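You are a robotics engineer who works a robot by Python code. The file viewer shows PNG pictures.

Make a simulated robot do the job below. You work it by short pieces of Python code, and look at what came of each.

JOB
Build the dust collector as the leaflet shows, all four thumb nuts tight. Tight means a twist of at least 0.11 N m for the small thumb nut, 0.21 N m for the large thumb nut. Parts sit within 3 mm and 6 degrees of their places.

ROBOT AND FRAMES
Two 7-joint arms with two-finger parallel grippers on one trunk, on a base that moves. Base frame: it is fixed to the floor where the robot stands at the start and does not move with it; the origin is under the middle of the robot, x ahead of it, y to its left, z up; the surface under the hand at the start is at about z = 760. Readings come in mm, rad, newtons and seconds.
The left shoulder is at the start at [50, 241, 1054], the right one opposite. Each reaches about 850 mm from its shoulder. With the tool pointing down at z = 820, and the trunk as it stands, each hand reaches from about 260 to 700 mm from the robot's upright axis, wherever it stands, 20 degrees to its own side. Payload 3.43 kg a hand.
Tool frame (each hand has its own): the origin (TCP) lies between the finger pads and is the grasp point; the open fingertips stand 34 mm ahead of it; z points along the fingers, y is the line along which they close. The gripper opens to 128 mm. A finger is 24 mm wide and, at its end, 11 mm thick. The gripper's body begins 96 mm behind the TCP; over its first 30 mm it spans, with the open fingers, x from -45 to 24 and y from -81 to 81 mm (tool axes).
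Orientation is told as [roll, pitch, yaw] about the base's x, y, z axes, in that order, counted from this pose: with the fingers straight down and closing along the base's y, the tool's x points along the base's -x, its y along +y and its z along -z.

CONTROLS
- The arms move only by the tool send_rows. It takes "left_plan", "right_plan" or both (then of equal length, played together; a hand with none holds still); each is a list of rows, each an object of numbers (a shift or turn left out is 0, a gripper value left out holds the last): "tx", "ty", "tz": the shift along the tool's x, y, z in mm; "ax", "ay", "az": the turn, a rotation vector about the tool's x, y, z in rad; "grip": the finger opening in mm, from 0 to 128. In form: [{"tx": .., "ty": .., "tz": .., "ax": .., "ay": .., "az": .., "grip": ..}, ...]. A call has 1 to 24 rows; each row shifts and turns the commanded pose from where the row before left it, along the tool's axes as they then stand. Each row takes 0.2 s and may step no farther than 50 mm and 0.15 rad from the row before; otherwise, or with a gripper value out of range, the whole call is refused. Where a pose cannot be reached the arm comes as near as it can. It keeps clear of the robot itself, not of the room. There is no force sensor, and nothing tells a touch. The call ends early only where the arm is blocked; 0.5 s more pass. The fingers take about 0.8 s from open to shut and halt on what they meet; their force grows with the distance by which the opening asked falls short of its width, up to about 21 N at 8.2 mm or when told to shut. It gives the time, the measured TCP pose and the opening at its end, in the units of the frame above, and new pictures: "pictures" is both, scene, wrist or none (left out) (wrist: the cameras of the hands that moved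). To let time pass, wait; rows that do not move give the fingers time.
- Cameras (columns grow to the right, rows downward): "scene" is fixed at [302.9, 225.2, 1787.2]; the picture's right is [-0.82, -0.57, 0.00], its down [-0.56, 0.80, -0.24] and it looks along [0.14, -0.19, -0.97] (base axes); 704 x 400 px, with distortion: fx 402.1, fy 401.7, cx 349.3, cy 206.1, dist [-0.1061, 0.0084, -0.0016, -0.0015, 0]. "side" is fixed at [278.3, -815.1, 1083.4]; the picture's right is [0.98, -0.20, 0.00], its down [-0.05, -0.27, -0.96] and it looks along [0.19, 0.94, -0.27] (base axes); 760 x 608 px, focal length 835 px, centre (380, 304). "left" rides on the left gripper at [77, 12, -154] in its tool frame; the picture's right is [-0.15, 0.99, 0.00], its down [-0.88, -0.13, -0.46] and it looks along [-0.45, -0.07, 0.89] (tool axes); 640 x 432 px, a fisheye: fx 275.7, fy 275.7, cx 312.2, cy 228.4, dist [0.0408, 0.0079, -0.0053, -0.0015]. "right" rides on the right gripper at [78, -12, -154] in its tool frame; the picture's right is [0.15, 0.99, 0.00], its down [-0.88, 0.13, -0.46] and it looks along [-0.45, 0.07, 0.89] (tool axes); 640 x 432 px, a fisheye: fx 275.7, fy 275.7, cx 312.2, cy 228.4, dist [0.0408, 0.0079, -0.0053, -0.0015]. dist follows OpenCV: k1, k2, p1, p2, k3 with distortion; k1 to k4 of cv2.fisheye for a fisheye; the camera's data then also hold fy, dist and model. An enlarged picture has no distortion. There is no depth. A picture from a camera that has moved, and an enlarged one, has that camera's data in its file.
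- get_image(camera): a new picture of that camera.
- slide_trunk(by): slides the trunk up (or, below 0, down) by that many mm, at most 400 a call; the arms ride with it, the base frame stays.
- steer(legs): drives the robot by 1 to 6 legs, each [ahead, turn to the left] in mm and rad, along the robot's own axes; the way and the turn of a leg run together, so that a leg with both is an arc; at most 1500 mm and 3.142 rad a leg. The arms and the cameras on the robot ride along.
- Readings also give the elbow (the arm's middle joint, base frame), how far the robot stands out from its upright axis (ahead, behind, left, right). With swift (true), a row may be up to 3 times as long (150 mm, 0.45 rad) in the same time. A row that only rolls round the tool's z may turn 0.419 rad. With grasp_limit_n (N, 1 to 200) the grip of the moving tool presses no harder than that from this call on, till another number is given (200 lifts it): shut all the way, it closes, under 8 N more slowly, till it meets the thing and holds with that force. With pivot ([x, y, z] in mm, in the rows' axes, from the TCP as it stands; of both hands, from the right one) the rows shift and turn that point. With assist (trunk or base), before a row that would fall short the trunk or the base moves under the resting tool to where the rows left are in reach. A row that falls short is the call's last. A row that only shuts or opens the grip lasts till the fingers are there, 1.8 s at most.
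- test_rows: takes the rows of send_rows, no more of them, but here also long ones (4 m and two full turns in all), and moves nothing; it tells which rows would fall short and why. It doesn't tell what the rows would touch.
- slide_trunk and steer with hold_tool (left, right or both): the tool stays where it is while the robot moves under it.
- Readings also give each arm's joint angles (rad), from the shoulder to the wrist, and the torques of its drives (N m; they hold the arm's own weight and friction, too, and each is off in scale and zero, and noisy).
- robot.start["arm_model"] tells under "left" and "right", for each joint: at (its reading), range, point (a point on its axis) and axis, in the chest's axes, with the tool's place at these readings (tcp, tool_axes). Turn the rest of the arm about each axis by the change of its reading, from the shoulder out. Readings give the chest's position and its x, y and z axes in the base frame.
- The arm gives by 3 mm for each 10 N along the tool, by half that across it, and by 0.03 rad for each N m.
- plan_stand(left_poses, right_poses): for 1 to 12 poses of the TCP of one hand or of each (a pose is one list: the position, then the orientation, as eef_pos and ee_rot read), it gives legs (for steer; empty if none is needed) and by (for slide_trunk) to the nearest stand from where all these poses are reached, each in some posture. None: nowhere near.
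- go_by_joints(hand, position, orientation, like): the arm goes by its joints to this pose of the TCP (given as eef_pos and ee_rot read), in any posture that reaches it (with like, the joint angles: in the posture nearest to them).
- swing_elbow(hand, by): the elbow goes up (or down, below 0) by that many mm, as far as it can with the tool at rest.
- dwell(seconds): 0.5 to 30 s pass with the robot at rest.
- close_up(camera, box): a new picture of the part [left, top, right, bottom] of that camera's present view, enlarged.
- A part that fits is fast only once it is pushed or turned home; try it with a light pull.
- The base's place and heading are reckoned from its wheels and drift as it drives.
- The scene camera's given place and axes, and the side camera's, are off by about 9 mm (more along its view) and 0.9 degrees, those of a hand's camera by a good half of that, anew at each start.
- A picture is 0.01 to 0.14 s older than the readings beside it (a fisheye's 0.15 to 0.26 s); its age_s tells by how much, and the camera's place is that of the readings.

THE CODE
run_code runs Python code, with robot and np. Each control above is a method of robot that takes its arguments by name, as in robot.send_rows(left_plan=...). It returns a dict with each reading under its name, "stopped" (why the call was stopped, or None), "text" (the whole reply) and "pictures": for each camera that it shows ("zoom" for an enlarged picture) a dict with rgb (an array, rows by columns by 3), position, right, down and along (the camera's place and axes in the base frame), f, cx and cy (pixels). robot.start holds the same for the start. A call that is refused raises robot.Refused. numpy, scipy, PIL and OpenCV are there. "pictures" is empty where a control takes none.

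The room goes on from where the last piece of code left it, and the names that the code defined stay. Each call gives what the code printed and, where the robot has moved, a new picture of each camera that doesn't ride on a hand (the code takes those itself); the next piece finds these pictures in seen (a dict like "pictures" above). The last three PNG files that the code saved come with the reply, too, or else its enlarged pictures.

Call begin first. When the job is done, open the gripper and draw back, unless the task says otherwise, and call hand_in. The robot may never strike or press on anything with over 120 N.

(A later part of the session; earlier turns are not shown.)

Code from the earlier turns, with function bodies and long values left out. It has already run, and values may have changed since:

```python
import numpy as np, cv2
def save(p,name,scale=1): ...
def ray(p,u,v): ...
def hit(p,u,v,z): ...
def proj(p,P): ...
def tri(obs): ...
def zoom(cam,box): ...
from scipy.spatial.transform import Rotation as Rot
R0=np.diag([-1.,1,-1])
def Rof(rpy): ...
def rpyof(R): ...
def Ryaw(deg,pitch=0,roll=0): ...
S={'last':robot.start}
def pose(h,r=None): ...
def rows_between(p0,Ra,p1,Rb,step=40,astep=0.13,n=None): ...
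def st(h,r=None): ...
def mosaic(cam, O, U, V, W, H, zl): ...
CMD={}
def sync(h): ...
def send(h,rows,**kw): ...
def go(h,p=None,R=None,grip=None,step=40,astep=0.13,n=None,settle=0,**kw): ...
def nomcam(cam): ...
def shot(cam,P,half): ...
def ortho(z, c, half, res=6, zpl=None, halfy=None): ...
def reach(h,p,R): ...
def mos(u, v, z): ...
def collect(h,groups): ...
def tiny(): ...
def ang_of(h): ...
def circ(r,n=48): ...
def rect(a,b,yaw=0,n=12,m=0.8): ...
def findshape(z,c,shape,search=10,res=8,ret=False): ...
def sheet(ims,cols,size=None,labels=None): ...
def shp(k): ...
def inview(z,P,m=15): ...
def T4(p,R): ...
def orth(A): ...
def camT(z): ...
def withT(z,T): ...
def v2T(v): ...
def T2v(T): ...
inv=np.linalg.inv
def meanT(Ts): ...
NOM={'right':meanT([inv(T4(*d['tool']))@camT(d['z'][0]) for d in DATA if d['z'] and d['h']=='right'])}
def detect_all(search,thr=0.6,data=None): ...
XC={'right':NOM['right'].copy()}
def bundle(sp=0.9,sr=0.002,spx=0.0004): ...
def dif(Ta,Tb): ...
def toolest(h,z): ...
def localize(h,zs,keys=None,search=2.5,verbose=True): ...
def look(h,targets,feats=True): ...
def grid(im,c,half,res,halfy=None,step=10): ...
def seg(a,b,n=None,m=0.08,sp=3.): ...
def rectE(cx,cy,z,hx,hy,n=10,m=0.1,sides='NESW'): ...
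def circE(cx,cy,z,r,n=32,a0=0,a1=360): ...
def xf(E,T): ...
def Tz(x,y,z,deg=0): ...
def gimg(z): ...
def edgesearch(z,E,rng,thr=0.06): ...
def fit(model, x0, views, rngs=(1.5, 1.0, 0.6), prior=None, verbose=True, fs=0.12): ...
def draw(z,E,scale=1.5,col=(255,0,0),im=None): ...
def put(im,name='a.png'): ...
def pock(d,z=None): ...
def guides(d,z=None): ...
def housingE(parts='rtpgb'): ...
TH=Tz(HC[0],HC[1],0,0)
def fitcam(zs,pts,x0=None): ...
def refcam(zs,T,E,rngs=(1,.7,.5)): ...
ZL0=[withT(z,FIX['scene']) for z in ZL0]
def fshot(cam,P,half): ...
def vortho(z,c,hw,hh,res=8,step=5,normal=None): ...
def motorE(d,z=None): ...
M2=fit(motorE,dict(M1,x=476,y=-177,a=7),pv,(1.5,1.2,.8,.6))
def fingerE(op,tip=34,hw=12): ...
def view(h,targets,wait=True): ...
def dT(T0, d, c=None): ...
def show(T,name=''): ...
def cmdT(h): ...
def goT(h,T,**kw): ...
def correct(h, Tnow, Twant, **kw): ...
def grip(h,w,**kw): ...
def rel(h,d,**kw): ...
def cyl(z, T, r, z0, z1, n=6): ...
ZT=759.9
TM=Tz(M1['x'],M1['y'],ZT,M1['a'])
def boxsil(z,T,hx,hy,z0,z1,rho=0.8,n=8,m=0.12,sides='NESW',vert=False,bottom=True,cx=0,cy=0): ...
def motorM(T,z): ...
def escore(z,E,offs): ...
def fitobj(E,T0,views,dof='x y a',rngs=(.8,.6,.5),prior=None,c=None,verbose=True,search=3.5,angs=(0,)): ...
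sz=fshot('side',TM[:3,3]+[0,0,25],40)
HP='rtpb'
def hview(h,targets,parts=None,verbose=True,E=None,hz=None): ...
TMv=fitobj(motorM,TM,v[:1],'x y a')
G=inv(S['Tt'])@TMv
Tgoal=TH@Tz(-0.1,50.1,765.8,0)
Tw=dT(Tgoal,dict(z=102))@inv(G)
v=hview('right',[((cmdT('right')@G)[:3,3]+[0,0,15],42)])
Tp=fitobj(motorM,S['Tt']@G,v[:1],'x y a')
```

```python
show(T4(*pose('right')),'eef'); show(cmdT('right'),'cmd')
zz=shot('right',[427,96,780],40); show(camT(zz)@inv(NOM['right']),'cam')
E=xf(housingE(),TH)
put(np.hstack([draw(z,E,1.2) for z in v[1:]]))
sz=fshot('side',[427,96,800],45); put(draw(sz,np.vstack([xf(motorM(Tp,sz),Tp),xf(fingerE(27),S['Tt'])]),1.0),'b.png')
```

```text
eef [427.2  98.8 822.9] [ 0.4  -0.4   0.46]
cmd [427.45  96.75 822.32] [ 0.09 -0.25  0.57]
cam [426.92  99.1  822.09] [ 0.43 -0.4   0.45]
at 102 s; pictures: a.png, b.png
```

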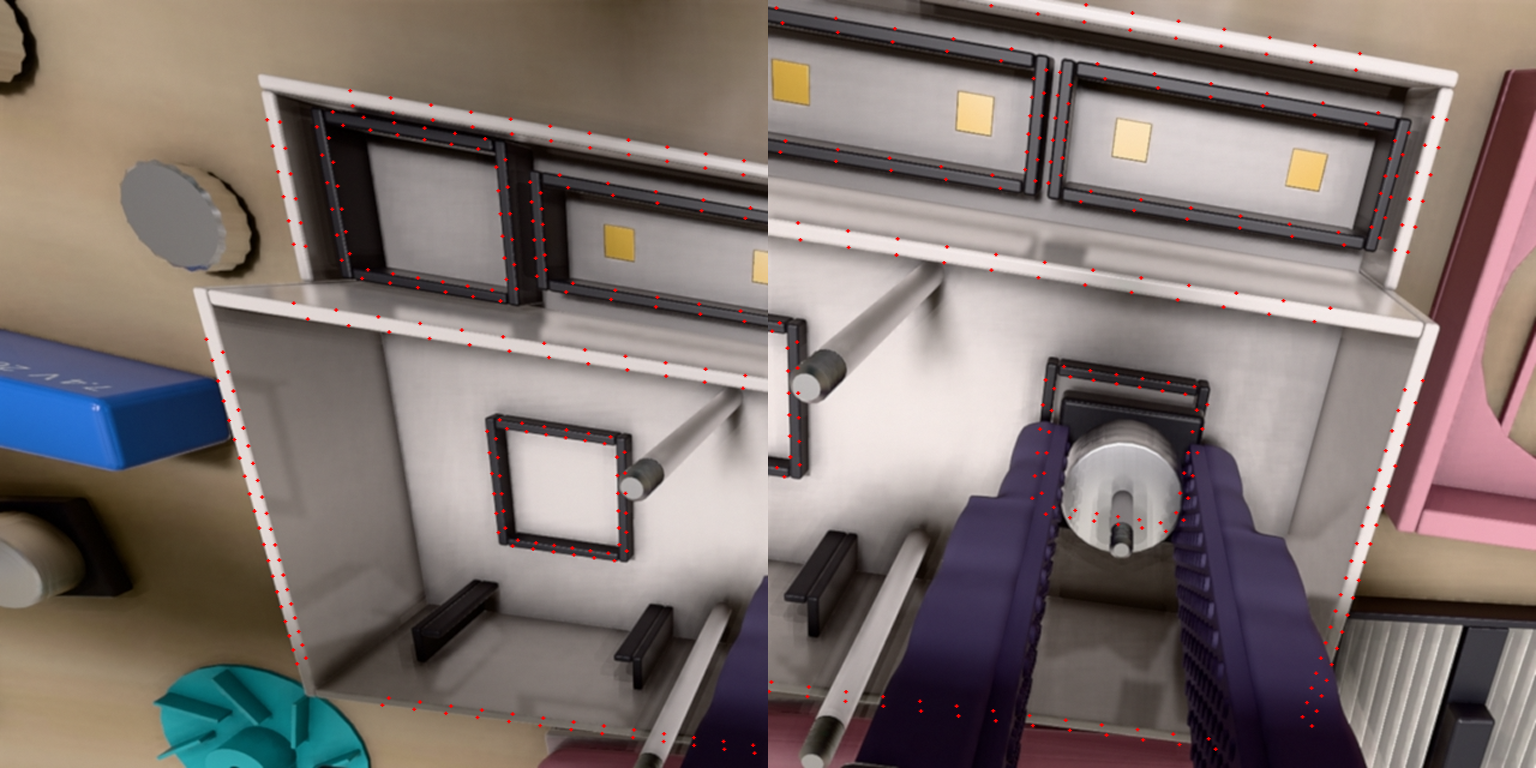

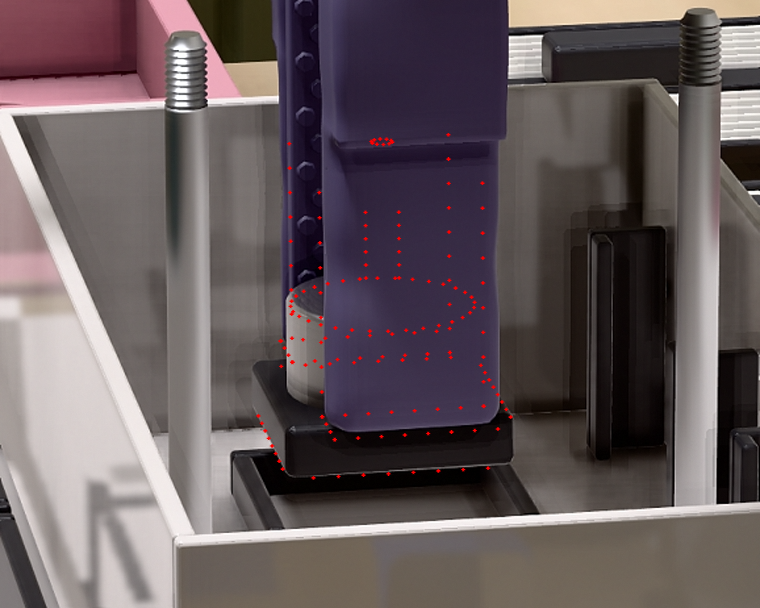

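```python
def fit(model,x0,views,rngs=(1.5,1.0,0.6),prior=None,verbose=True,fs=0.12,sig=0.4):
    ks=list(x0); x=np.array([x0[k] for k in ks],float); xi=x.copy()
    pr=np.array([(prior or {}).get(k,30.) for k in ks])
    for rng in rngs:
        ob=[edgesearch(z,model(dict(zip(ks,x)),z),rng) for z in views]
        def res(x):
            d=dict(zip(ks,x)); r=[np.zeros(0)]
            for z,(ok,q,n,ppm) in zip(views,ob):
                if ok.any(): r.append(np.sum((proj(z,model(d,z)[ok,:3])-q[ok])*n[ok],1)/ppm[ok])
            return np.concatenate(r)
        r0=res(x); J=np.stack([(res(x+0.01*e)-r0)/0.01 for e in np.eye(len(x))],1); dx=np.zeros(len(x))
        for it in range(25):
            c=max(fs,rng*0.6*0.8**it); r=r0+J@dx; w=1/(1+(r/c)**2)/sig**2
            dx=-np.linalg.solve(J.T@(w[:,None]*J)+np.diag(1/pr**2),J.T@(w*r0)+(x-xi)/pr**2)
        x=x+dx
    r=r0+J@dx; d=dict(zip(ks,map(float,x))); S['fit']=(len(r),float(np.mean(np.abs(r)<0.2)) if len(r) else 0)
    if verbose: print({k:round(v,2) for k,v in d.items()},'n',len(r),'inl',round(S['fit'][1],2))
    return d
def hview(h,targets,parts=None,verbose=True,E=None,hz=None):
    hz=hz if hz is not None else [((TH@[-20,s*55,800,1])[:3],75) for s in(-1,1)]
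    v=view(h,targets+hz); Tt=v[0]['Tt']; E=housingE(parts or HP) if E is None else E
    Tf=fitobj(E,TH,v,'x y z rx ry a',prior=dict(x=.8,y=.8,z=.6,rx=.05,ry=.05,a=.07),c=Tt[:3,3],verbose=verbose,search=2.)
    T=TH@inv(Tf)@Tt; S['Tt']=T
    if verbose: show(T,'tool'); print('  reading err',np.round(Tt[:3,3]-T[:3,3],2),'cmd err',np.round(CMD[h][0]-T[:3,3],2))
    return [dict(withT(z,T@XC[h]),Tt=T) for z in v]
v=hview('right',[((cmdT('right')@G)[:3,3]+[0,0,15],42)])
Tp=fitobj(motorM,S['Tt']@G,v[:1],'x y a'); show(Tp,'part'); show(inv(S['Tt'])@Tp,'in tool')
E=xf(housingE(),TH)
put(np.hstack([draw(v[1],E,2.2)[80:700,380:1100],draw(v[2],E,2.2)[80:700,700:1400]]))
```

```text
{'x': 0.01, 'y': 0.12, 'z': 0.34, 'rx': 0.02, 'ry': 0.01, 'a': 0.0} n 491 inl 0.66
tool [427.41  98.23 822.22] [ 0.4  -0.41  0.45]
  reading err [-0.39  0.72  0.34] cmd err [ 0.04 -1.48  0.11]
{'x': 0.09, 'y': -0.04, 'a': -0.2} n 62 inl 0.68
part [427.11  98.58 779.69] [ 0.31 -0.15 -0.32]
in tool [ 0.6   0.05 42.52] [0.09 0.25 0.77]
at 103 s; pictures: scene, side, a.png
```

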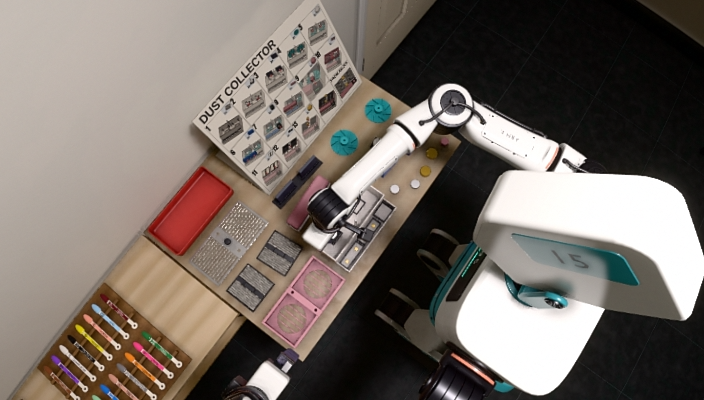

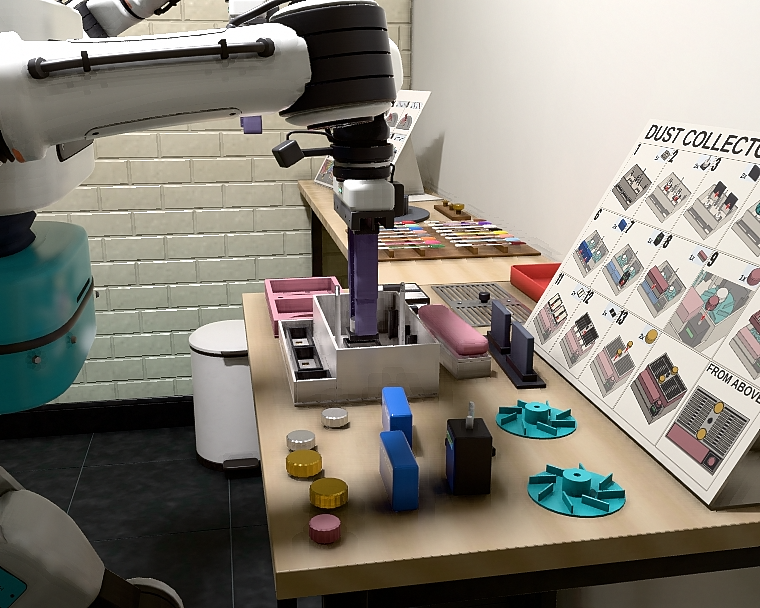

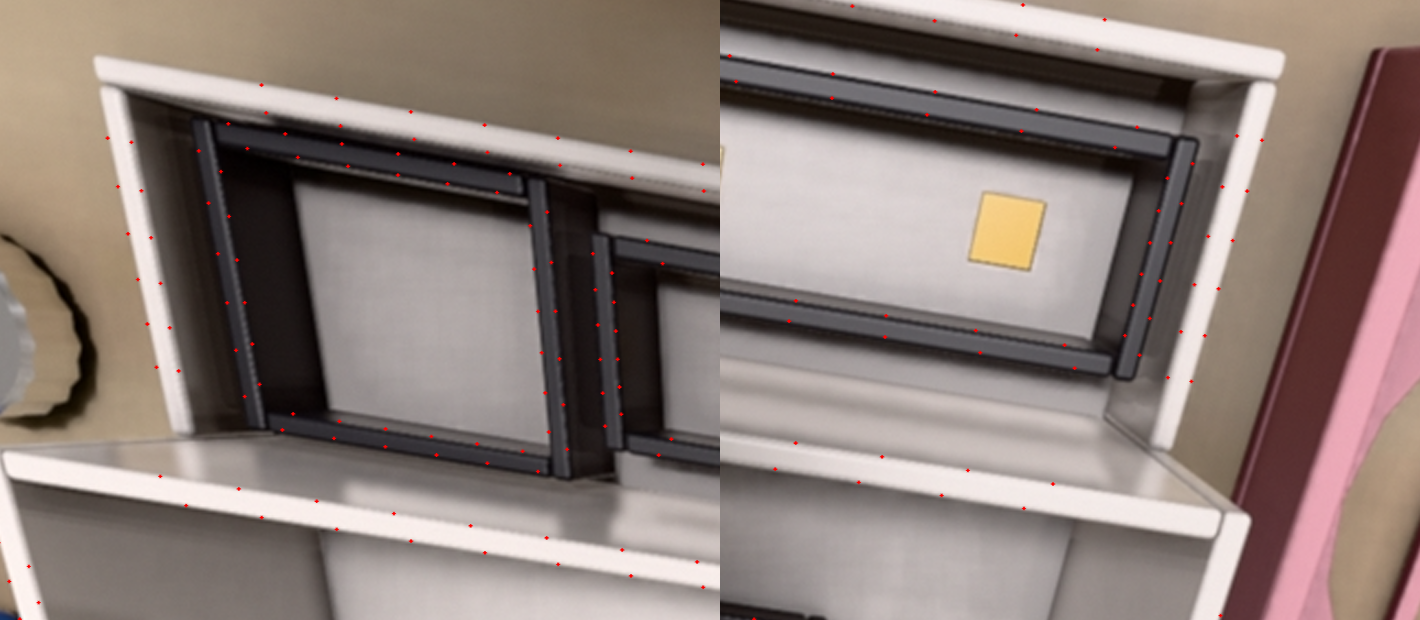

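```python
def err(Tp,Tg):
    return np.r_[Tp[:3,3]-Tg[:3,3],np.degrees(Rot.from_matrix(Tp[:3,:3]@Tg[:3,:3].T).as_rotvec())]
def align(h,G,Tg,tol=0.3,atol=0.35,tries=4,gain=1.0,ztol=1.0,tgt=None,**kw):
    for i in range(tries+1):
        v=hview(h,tgt or [],verbose=False,**kw); Tp=S['Tt']@G; e=err(Tp,Tg); print(' err',np.round(e,2),S['fit'][0],round(S['fit'][1],2))
        if (np.abs(e[:2]).max()<tol and abs(e[2])<ztol and np.abs(e[3:]).max()<atol) or i==tries: return v,e
        g=gain if i<2 else 0.7*gain
        Tn=T4(Tp[:3,3]-g*e[:3],Rot.from_rotvec(-g*np.radians(e[3:])).as_matrix()@Tp[:3,:3])
        correct(h,S['Tt'],Tn@inv(G),step=10)
def tq(h,n=4):
    a=[]
    for i in range(n):
        r=robot.dwell(seconds=0.5); S['last']=r; a.append(r[h+'_joint torques'])
    return np.mean(a,0)
G=inv(S['Tt'])@Tp
v,e=align('right',G,dT(Tgoal,dict(z=8.5)))
t0=tq('right',2)
rel('right',[0,0,-4],n=3)
v=hview('right',[]); print(np.round(err(S['Tt']@G,Tgoal),2))
print(t0,tq('right',2))
```

```text
err [ 0.24  1.8   5.4   0.31 -0.15 -0.33] 454 0.69
 err [ 0.4  -0.08 -0.46 -0.25  0.14  0.08] 449 0.68
 err [ 0.34  0.04  0.55 -0.23  0.1   0.06] 441 0.68
 err [-0.13  0.83  0.08 -0.05 -0.26  0.02] 449 0.7
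 err [-0.11 -0.31 -0.29 -0.04 -0.2   0.04] 450 0.68
{'x': 0.01, 'y': 0.19, 'z': 0.41, 'rx': 0.02, 'ry': 0.04, 'a': 0.04} n 441 inl 0.63
tool [427.74  96.36 812.89] [0.27 0.06 0.75]
  reading err [0.21 0.39 0.41] cmd err [-0.99 -2.04  0.05]
[ 0.24 -0.2   4.57  0.17  0.31 -0.02]
[14.35   0.265  6.68  -1.305 -0.075  0.065  0.06 ] [14.155  0.175  6.785 -1.065 -0.035  0.09   0.06 ]
at 111 s; pictures: scene, side, 403_zoom.png, 408_zoom.png, 409_zoom.png
```

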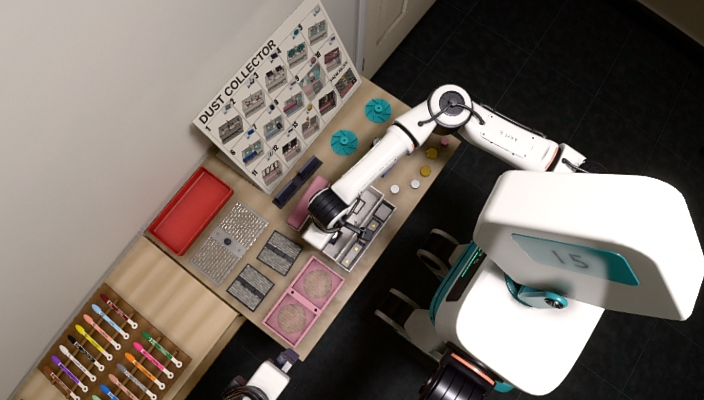

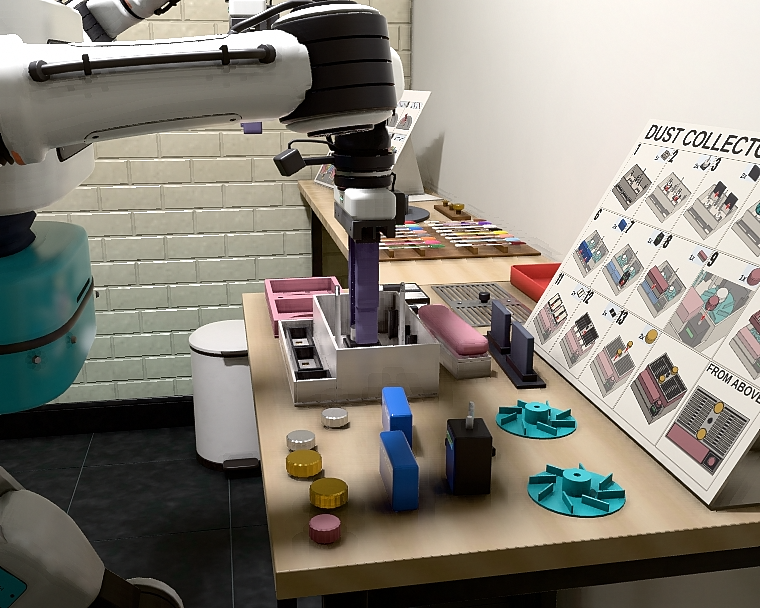

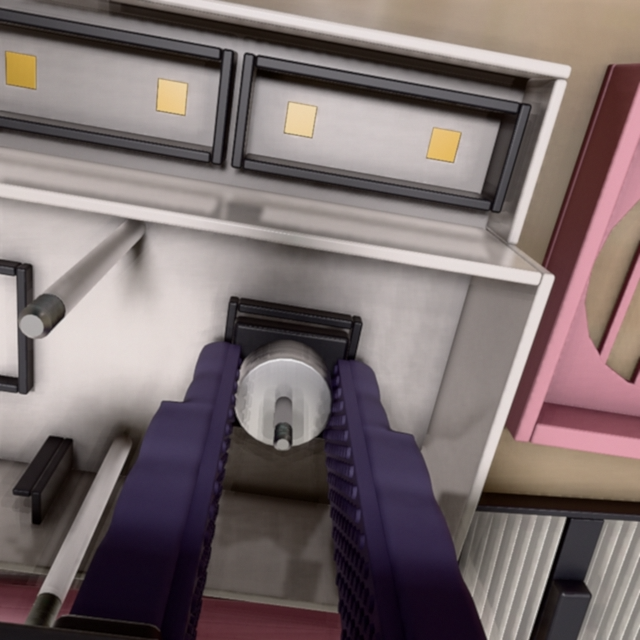

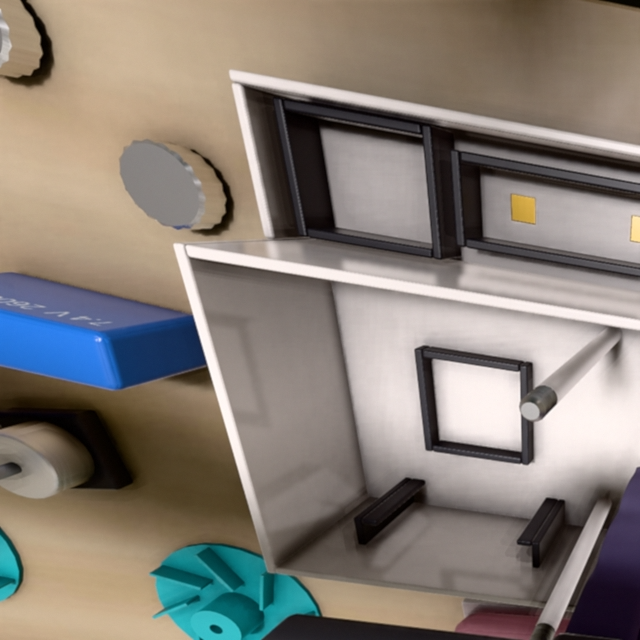

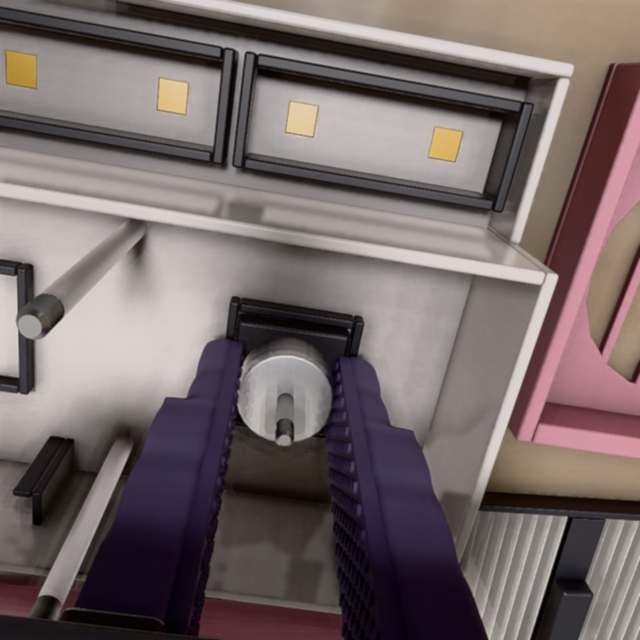

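```python
AM=robot.start['arm_model']
def fk(h,q,chest=None):
    m=AM[h]; T=np.eye(4); ax=[];pt=[]
    for i in range(7):
        a=np.array(m['axis'][i]);a/=np.linalg.norm(a);p=np.array(m['point'][i]); ax.append(T[:3,:3]@a); pt.append((T@np.r_[p,1])[:3])
        Q=Rot.from_rotvec(a*(q[i]-m['at'][i])).as_matrix(); T=T@T4(p-Q@p,Q)
    Tt=T@T4(m['tcp'],orth(np.array(m['tool_axes']).T))
    J=np.array([np.r_[np.cross(a,Tt[:3,3]-p)/1000,a] for a,p in zip(ax,pt)]).T
    return Tt,J,pt
def wrench(h,t,t0):
    J=fk(h,S['last'][h+'_joint angles'])[1]; w=1/np.array([.35,.35,.35,.25,.04,.04,.04])
    # force of the surroundings on the tool
    return -np.linalg.lstsq((J.T*w[:,None]),(t-t0)*w,rcond=None)[0]
def press(h,G,Tg,steps,t0=None,model=None,**kw):
    t0=tq(h,3) if t0 is None else t0
    for dz in steps:
        rel(h,[0,0,-dz],n=max(2,int(abs(dz)/1.5))); t=tq(h,2); v=hview(h,[((cmdT(h)@G)[:3,3]+[0,0,10],40)] if model else [],verbose=False,**kw)
        Tp=S['Tt']@G
        print('err',np.round(err(Tp,Tg),2),'lag',np.round(S['Tt'][:3,3]-CMD[h][0],2),'F',np.round(wrench(h,t,t0)[:3],1),'open',S['last'][h+'_opening'])
        if model: print('   seen',np.round(err(fitobj(model,Tp,v[:1],'x y z a',prior=dict(z=2),verbose=False,search=2),Tg),2))
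    return v
tiny()
v=press('right',G,Tgoal,[2.5,2.5,2,2],model=motorM)
```

```text
err [ 0.34 -0.15  2.14  0.1   0.18  0.02] lag [0.99 2.15 0.02] F [ 1.6  1.7 -0.4] open 26.7
   seen [ 0.03 -0.26  2.75  0.1   0.18  0.01]
err [ 0.42 -0.19  0.13  0.12  0.14  0.03] lag [1.03 2.09 0.51] F [1.1 1.5 2.5] open 26.7
   seen [ 0.69 -0.19 -0.4   0.12  0.14  1.37]
err [ 0.21 -0.22  0.17  0.21  0.06 -0.  ] lag [0.76 2.   2.55] F [2.2 1.9 5.1] open 26.7
   seen [ 0.15 -0.28  0.32  0.21  0.05 -3.4 ]
err [ 0.26 -0.19 -0.03  0.12 -0.06 -0.1 ] lag [0.73 2.09 4.35] F [3.8 3.7 8.5] open 26.7
   seen [ 0.31 -0.21 -0.01  0.12 -0.06 -0.4 ]
at 120 s; pictures: scene, side, t.png
```

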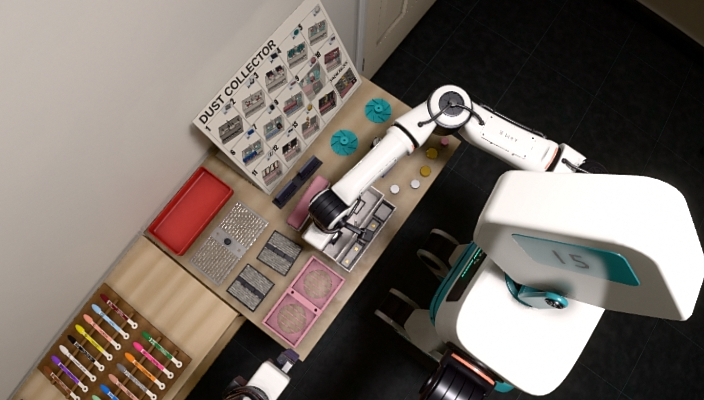

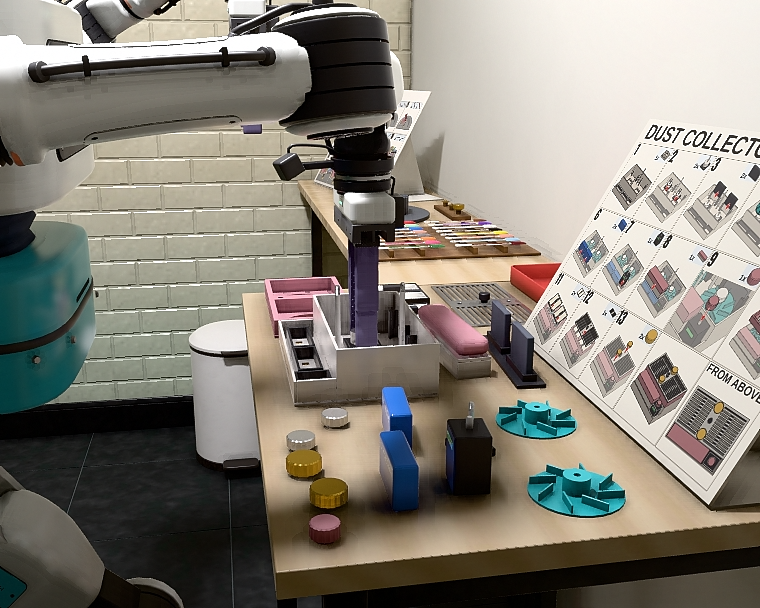

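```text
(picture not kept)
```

```python
tiny()
t0=np.array([14.155,0.175,6.785,-1.065,-0.035,0.09,0.06])
v=press('right',G,Tgoal,[-4.3,-1.2,-1.0],t0=t0,model=motorM)
```

```text
err [ 0.24 -0.21  0.03  0.16 -0.04 -0.13] lag [0.72 2.04 0.11] F [3.7 4.1 1.5] open 26.7
   seen [ 0.19 -0.27  0.22  0.16 -0.05 -3.34]
err [ 0.23 -0.18  0.93  0.13  0.16  0.01] lag [ 0.86  2.09 -0.19] F [-0.1 -1.4 -0.7] open 26.7
   seen [ 0.61 -0.19  0.21  0.13  0.16 -0.1 ]
err [ 0.27 -0.13  1.74  0.08  0.13  0.02] lag [ 0.88  2.19 -0.38] F [-1.2 -1.5  0.4] open 26.7
   seen [ 0.43 -0.19  1.39  0.08  0.13 -0.07]
at 127 s; pictures: scene, side, t.png
```

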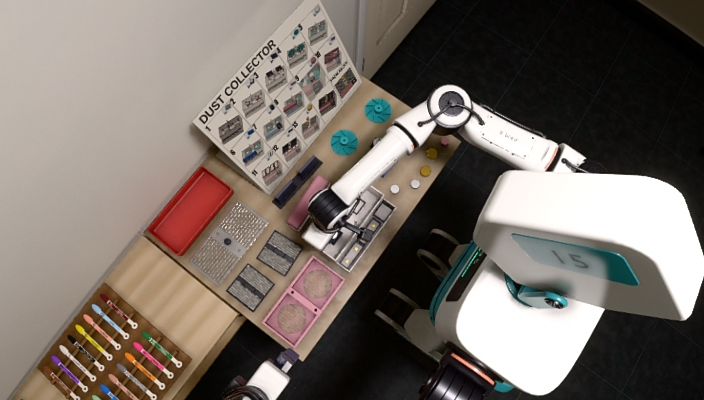

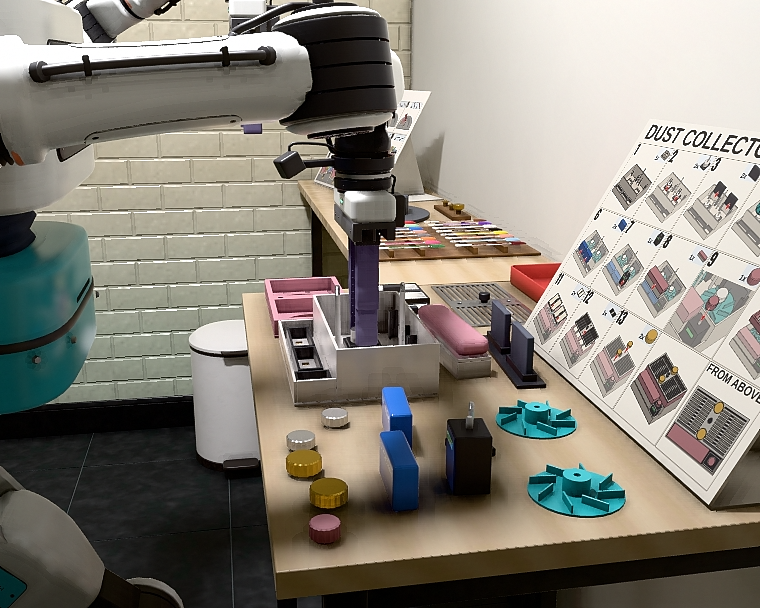

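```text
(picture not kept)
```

```python
tiny()
v=press('right',G,Tgoal,[6,4,-8,-2],t0=t0,model=motorM)
```

```text
err [ 0.26 -0.06 -0.01  0.11  0.04  0.01] lag [0.8  2.22 3.87] F [-0.7 -0.9  9.8] open 26.7
   seen [ 0.29 -0.05  0.09  0.11  0.04 -0.06]
err [ 0.42  0.15 -0.64  0.12  0.03 -0.  ] lag [0.95 2.44 7.24] F [-0.7 -2.7 17. ] open 26.8
   seen [ 0.66  0.2  -0.55  0.12  0.03 -0.03]
err [ 0.25 -0.21 -0.47  0.19 -0.06 -0.12] lag [ 0.71  2.02 -0.59] F [2.5 2.1 1. ] open 26.8
   seen [ 0.34 -0.23 -0.2   0.19 -0.06 -0.1 ]
err [ 0.36 -0.16  1.98  0.07  0.09 -0.01] lag [ 0.93  2.16 -0.14] F [-0.4 -1.2  0.2] open 26.8
   seen [ 0.15 -0.2   2.81  0.07  0.09  0.3 ]
at 136 s; pictures: scene, side, t.png
```

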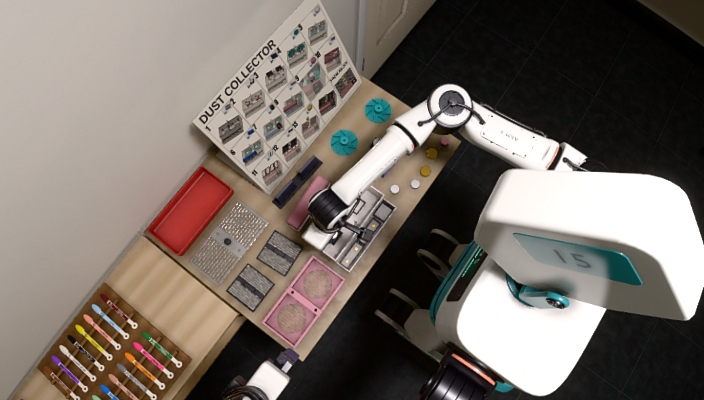

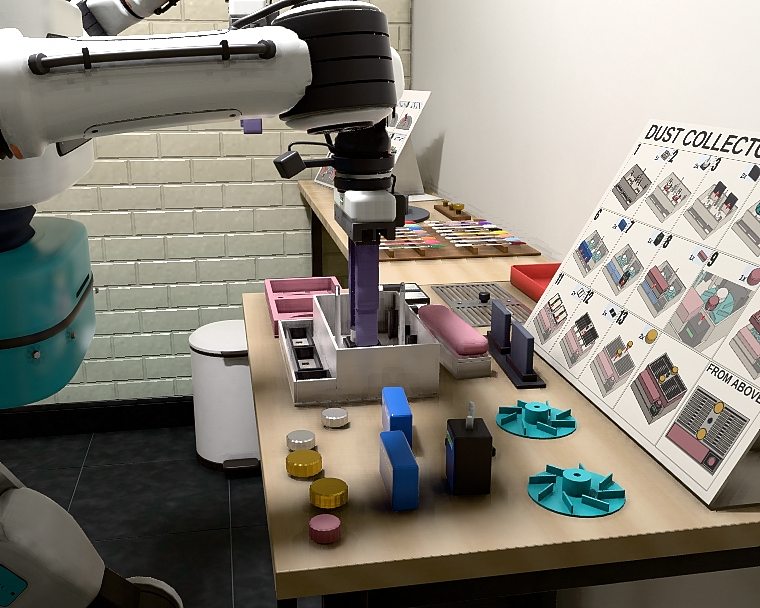

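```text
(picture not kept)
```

```python
rel('right',[0,0,-2.8],n=3); grip('right',38)
rel('right',[0,0,25],step=10); rel('right',[0,0,75])
p,R=CMD['right']; CMD['right']=(p-np.array([-0.6,-1.3,0.3]),Rot.from_rotvec([-0.0005,-0.0017,0]).as_matrix()@R)
TM=Tz(M2['x'],M2['y'],ZT,M2['a'])
go('right',[M2['x'],M2['y'],900],Ryaw(M2['a']))
go('right',[M2['x'],M2['y'],820],step=25)
def pickalign(h,model,T0,G,half,tol=0.5,tries=2,dz=0,zc=15,search=3.5,dof='x y a',gain=1.0):
    # bring the tool to T0 @ inv(G), raised by dz, using only the sight of the part
    for i in range(tries+1):
        v=view(h,[(T0[:3,3]+[0,0,zc],half)]); Tp=fitobj(model,T0,v,dof,verbose=False,search=search,prior=dict(a=.5)); Tt=S['Tt']
        Tw=dT(Tp@inv(G),dict(z=dz)); e=err(Tt,Tw); print(' pick err',np.round(e,2),'part',np.round(err(Tp,T0),2)[[0,1,5]],S['fit'][0],round(S['fit'][1],2))
        if (np.abs(e[:2]).max()<tol and abs(e[2])<0.9) or i==tries: return v,Tp
        # the tilt and height are left to the command
        p,R=CMD[h]; d=-gain*e[:3]; d[2]=Tw[2,3]-p[2]; go(h,p+d,Tw[:3,:3],step=8)
G0=T4([0,0,43],R0)
v,Tp=pickalign('right',motorM,TM,G0,38,dz=17,tries=1)
rel('right',[0,0,-17],step=8)
v,Tp=pickalign('right',motorM,TM,G0,38,tries=1,tol=0.7)
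put(draw(v[0],xf(motorM(Tp,v[0]),Tp),0.9))
```

```text
pick err [ 0.1  -0.92 -0.59  0.12  0.07 -0.26] part [-0.43  1.72  0.02] 80 0.65
 pick err [ 0.32  0.39 -0.2   0.12  0.08 -0.18] part [-0.93 -0.35 -0.03] 79 0.67
 pick err [-0.68  0.23  0.58  0.17  0.04 -0.23] part [-0.27  0.43 -0.03] 76 0.68
at 146 s; pictures: scene, side, a.png
```

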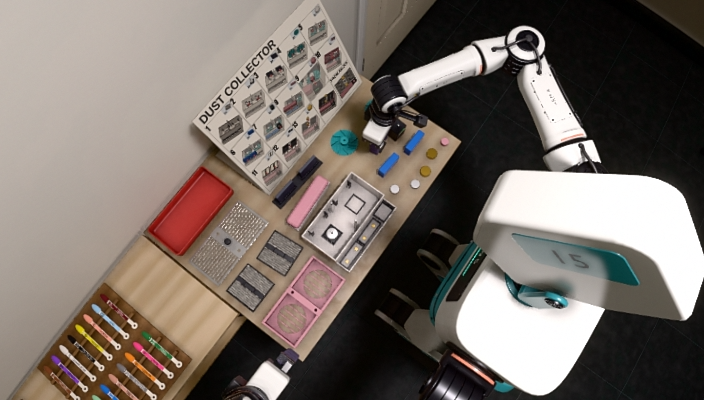

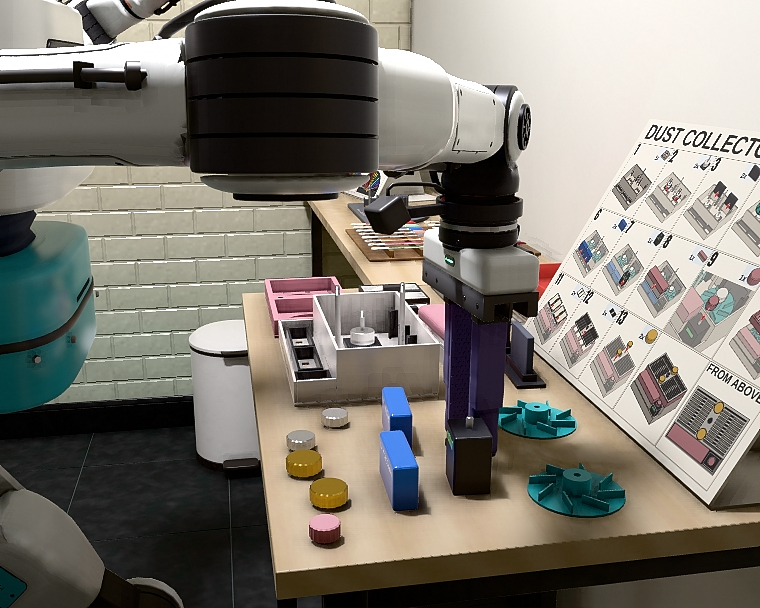

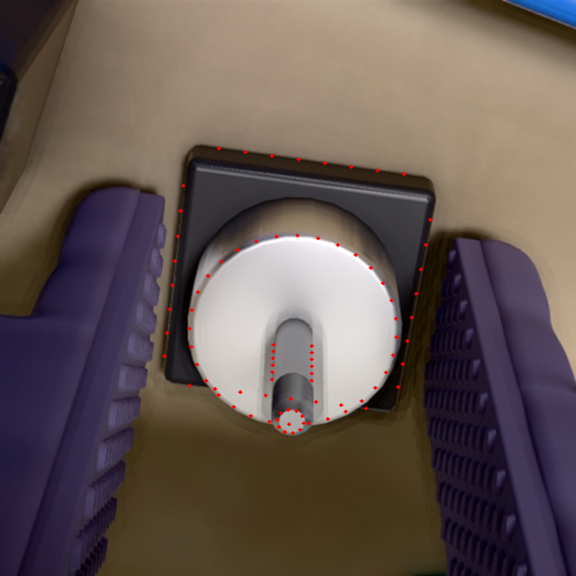

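```python
print(grip('right',0))
v=hview('right',[(TM[:3,3]+[0,0,20],38)])
Tp=fitobj(motorM,TM,v[:1],'x y a',prior=dict(a=.3)); G=inv(S['Tt'])@Tp; show(Tp); show(G,'in tool')
rel('right',[0,0,20],step=10); rel('right',[0,0,70])
Tgoal=TH@Tz(-0.1,-50.1,765.8,0)
Tw=dT(Tgoal,dict(z=85))@inv(G); goT('right',Tw)
goT('right',dT(Tw,dict(z=-73)),step=25)
v=hview('right',[((cmdT('right')@G)[:3,3]+[0,0,15],42)])
Tp=fitobj(motorM,S['Tt']@G,v[:1],'x y a',prior=dict(a=.3)); show(Tp,'part'); G=inv(S['Tt'])@Tp; show(G,'in tool')
put(draw(v[0],np.vstack([xf(motorM(Tp,v[0]),Tp),xf(housingE(),TH)]),0.9))
v,e=align('right',G,dT(Tgoal,dict(z=8.5)),tol=.4,gain=.8)
```

```text
26.4
{'x': 0.3, 'y': -0.73, 'z': 0.18, 'rx': 0.02, 'ry': 0.0, 'a': 0.01} n 723 inl 0.3
tool [ 475.6  -176.81  803.2 ] [0.16 0.01 7.36]
  reading err [-0.5   0.27  0.18] cmd err [ 0.36  0.56 -0.3 ]
{'x': 0.02, 'y': -0.13, 'a': 0.0} n 69 inl 0.72
 [ 476.18 -176.6   759.9 ] [0.   0.   7.64]
in tool [-0.61  0.01 43.3 ] [ 0.16 -0.01 -0.28]
{'x': 0.13, 'y': 0.25, 'z': 0.01, 'rx': -0.01, 'ry': -0.0, 'a': 0.04} n 497 inl 0.68
tool [425.54  -3.95 821.43] [ 0.16  0.22 -0.42]
  reading err [ 0.53 -0.15  0.01] cmd err [ 0.71  0.43 -0.33]
{'x': 0.17, 'y': -0.04, 'a': 0.0} n 67 inl 0.7
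part [426.06  -3.96 778.13] [ 0.    0.2  -0.13]
in tool [-0.68 -0.13 43.3 ] [ 0.16 -0.01 -0.29]
 err [-0.84 -0.62  3.71 -0.    0.2  -0.13] 463 0.71
 err [-0.14  0.11  0.37 -0.02  0.22 -0.13] 459 0.68
at 153 s; pictures: scene, side, a.png
```

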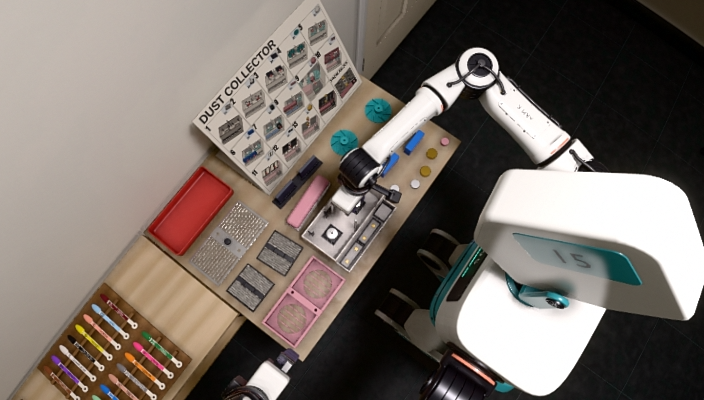

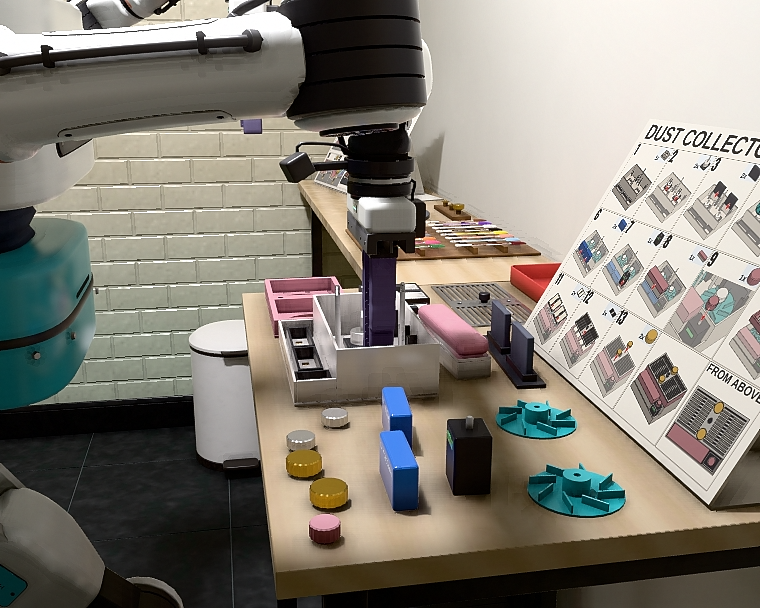

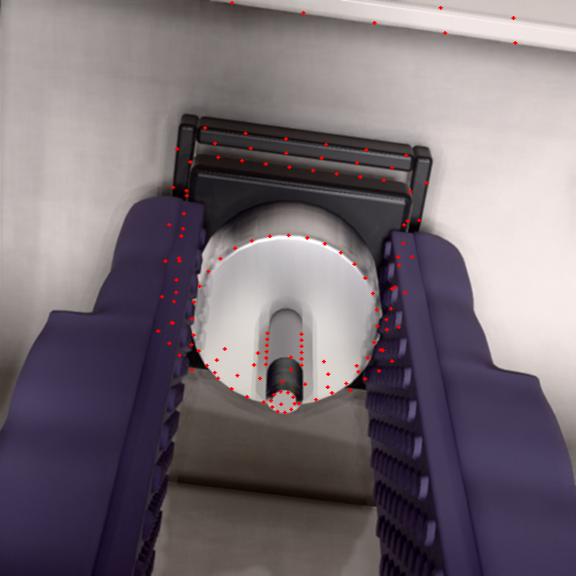

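```python
v=press('right',G,Tgoal,[4.5,4,3.5])
e=err(S['Tt']@G,Tgoal)
if e[2]<0.8:
    rel('right',[0,0,2.5],n=2); grip('right',38); rel('right',[0,0,25],step=10); rel('right',[0,0,80])
    PD=[]
    for p,ang in [([530,-40,930],(-90,0,0)),([570,-20,930],(-90,0,0))]:
        t=reach('right',p,Ryaw(*ang))
        if 'every' not in t: print(t); continue
        go('right',p,Ryaw(*ang)); PD.append(hview('right',[([595,78,790],50),([590,-12,790],50),([530,60,790],100)]))
    c=[570,45,800]
    put(grid(ortho(PD[-1][:3],c,65,5,halfy=115),c,65,5,115))
    sz=fshot('side',[595,30,785],45); put(vortho(sz,[590,-45,785],35,35,9,normal=[0,1,0]),'b.png')
```

```text
err [ 0.18  0.02  4.84  0.02  0.19 -0.13] lag [-0.29 -0.35  0.31] F [ 1.1  0.5 -0.2] open 26.4
err [ 0.34 -0.06  0.61 -0.03  0.22 -0.16] lag [-0.11 -0.39  0.09] F [ 1.   1.2 -0.3] open 26.4
err [ 0.4   0.13 -0.29  0.    0.19 -0.13] lag [-0.07 -0.22  2.69] F [ 0.6 -1.   4.5] open 26.4
{'x': -0.3, 'y': 0.05, 'z': -0.52, 'rx': 0.0, 'ry': -0.01, 'a': 0.02} n 518 inl 0.64
tool [529.71 -40.02 929.72] [ -0.    -0.24 -90.23]
  reading err [-0.3   0.05 -0.52] cmd err [0.29 0.02 0.28]
{'x': 0.0, 'y': 0.13, 'z': 0.06, 'rx': 0.01, 'ry': -0.0, 'a': 0.07} n 520 inl 0.7
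tool [569.9  -19.44 929.32] [ -0.05  -0.17 -90.16]
  reading err [-0.8   0.33  0.06] cmd err [ 0.1  -0.56  0.68]
at 170 s; pictures: scene, side, a.png, b.png
```

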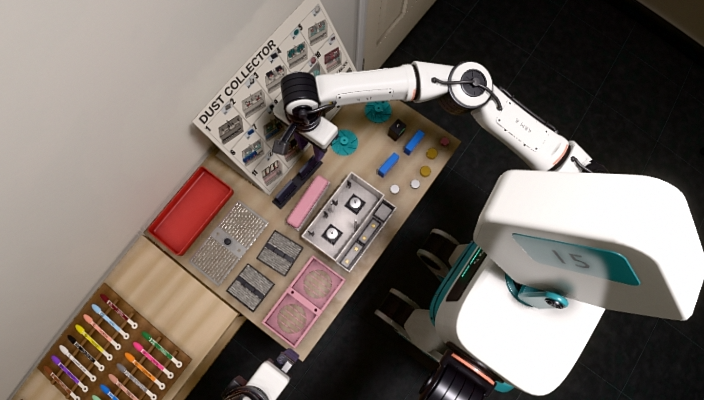

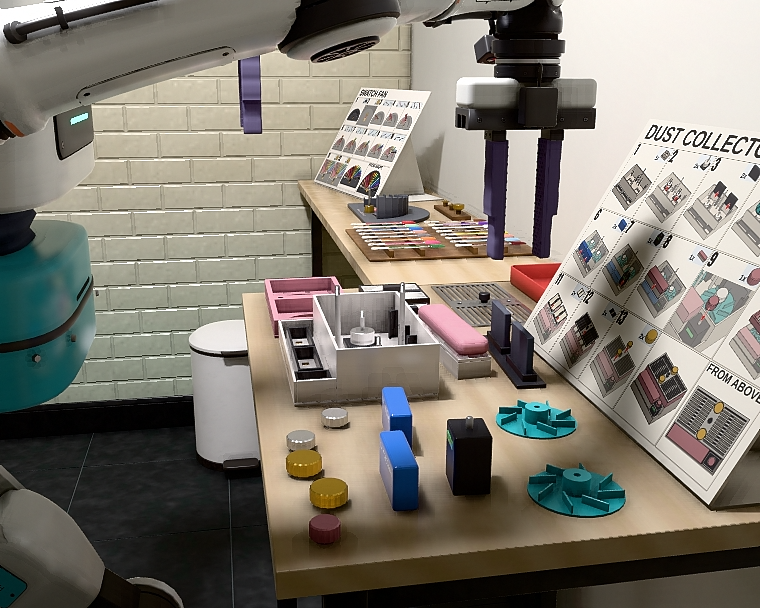

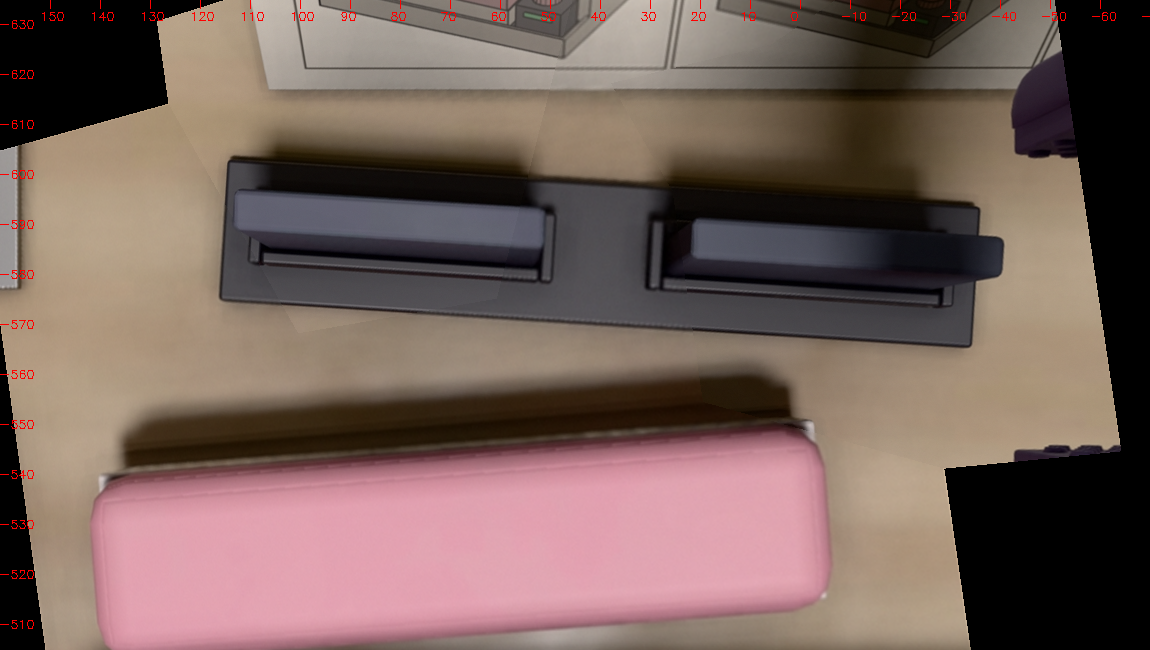

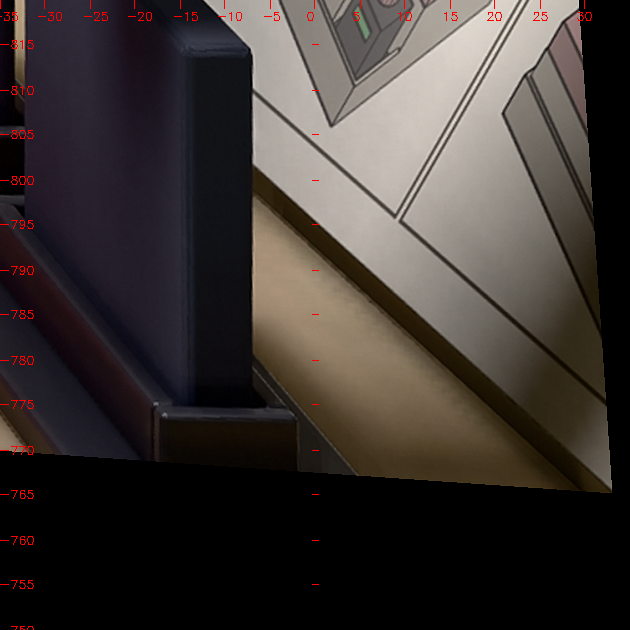

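```python
Tt=PD[-1][0]['Tt']
sz=[fshot('side',(Tt@[0,0,0,1])[:3],45),fshot('side',(Tt@[0,0,-60,1])[:3],45)]
put(vortho(sz,(Tt@[-12,0,-20,1])[:3],45,60,7,normal=[0,1,0]),'b.png')
def padE(d,z):
    T=Tz(d['x'],d['y'],0,d['a']); return xf(np.vstack([boxsil(z,T,d['hx'],d['hy'],770,d['z'],1.2,n=10,bottom=False)]+([boxsil(z,T,d['hx'],d['hy'],776,d['z']-2,1.2,n=8,sides='',vert=True)] if 1 else [])),T)
pv=[z for v in PD for z in v[:2]]+[z for z in ZL0 if inview(z,[590,30,790])]+[fshot('side',[590,30,800],45)]
def safe(fn):
    def f(d,z):
        T=Tz(d['x'],d['y'],0,d['a']); E=[boxsil(z,T,d['hx'],d['hy'],770,d['z'],1.2,n=10,bottom=False)]
        try: E.append(boxsil(z,T,d['hx'],d['hy'],778,d['z']-2,1.2,n=8,sides='',vert=True))
        except ValueError: pass
        return xf(np.vstack(E),T)
    return f
padE=safe(None)
P1=fit(padE,dict(x=590.2,y=81.5,a=-3.5,hx=4,hy=30,z=809),pv,(2,1.5,1,.6))
P2=fit(padE,dict(P1,x=584.7,y=-7),pv,(2,1.5,1,.6))
z=pv[-1]; put(np.hstack([draw(z,np.vstack([padE(P1,z),padE(P2,z)]),1),draw(pv[3],padE(P2,pv[3]),.95)]))
```

```text
{'x': 590.07, 'y': 81.35, 'a': -3.54, 'hx': 3.92, 'hy': 29.93, 'z': 812.05} n 177 inl 0.64
{'x': 584.59, 'y': -6.78, 'a': -3.68, 'hx': 3.91, 'hy': 29.97, 'z': 812.0} n 139 inl 0.79
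at 170 s; pictures: b.png, a.png
```

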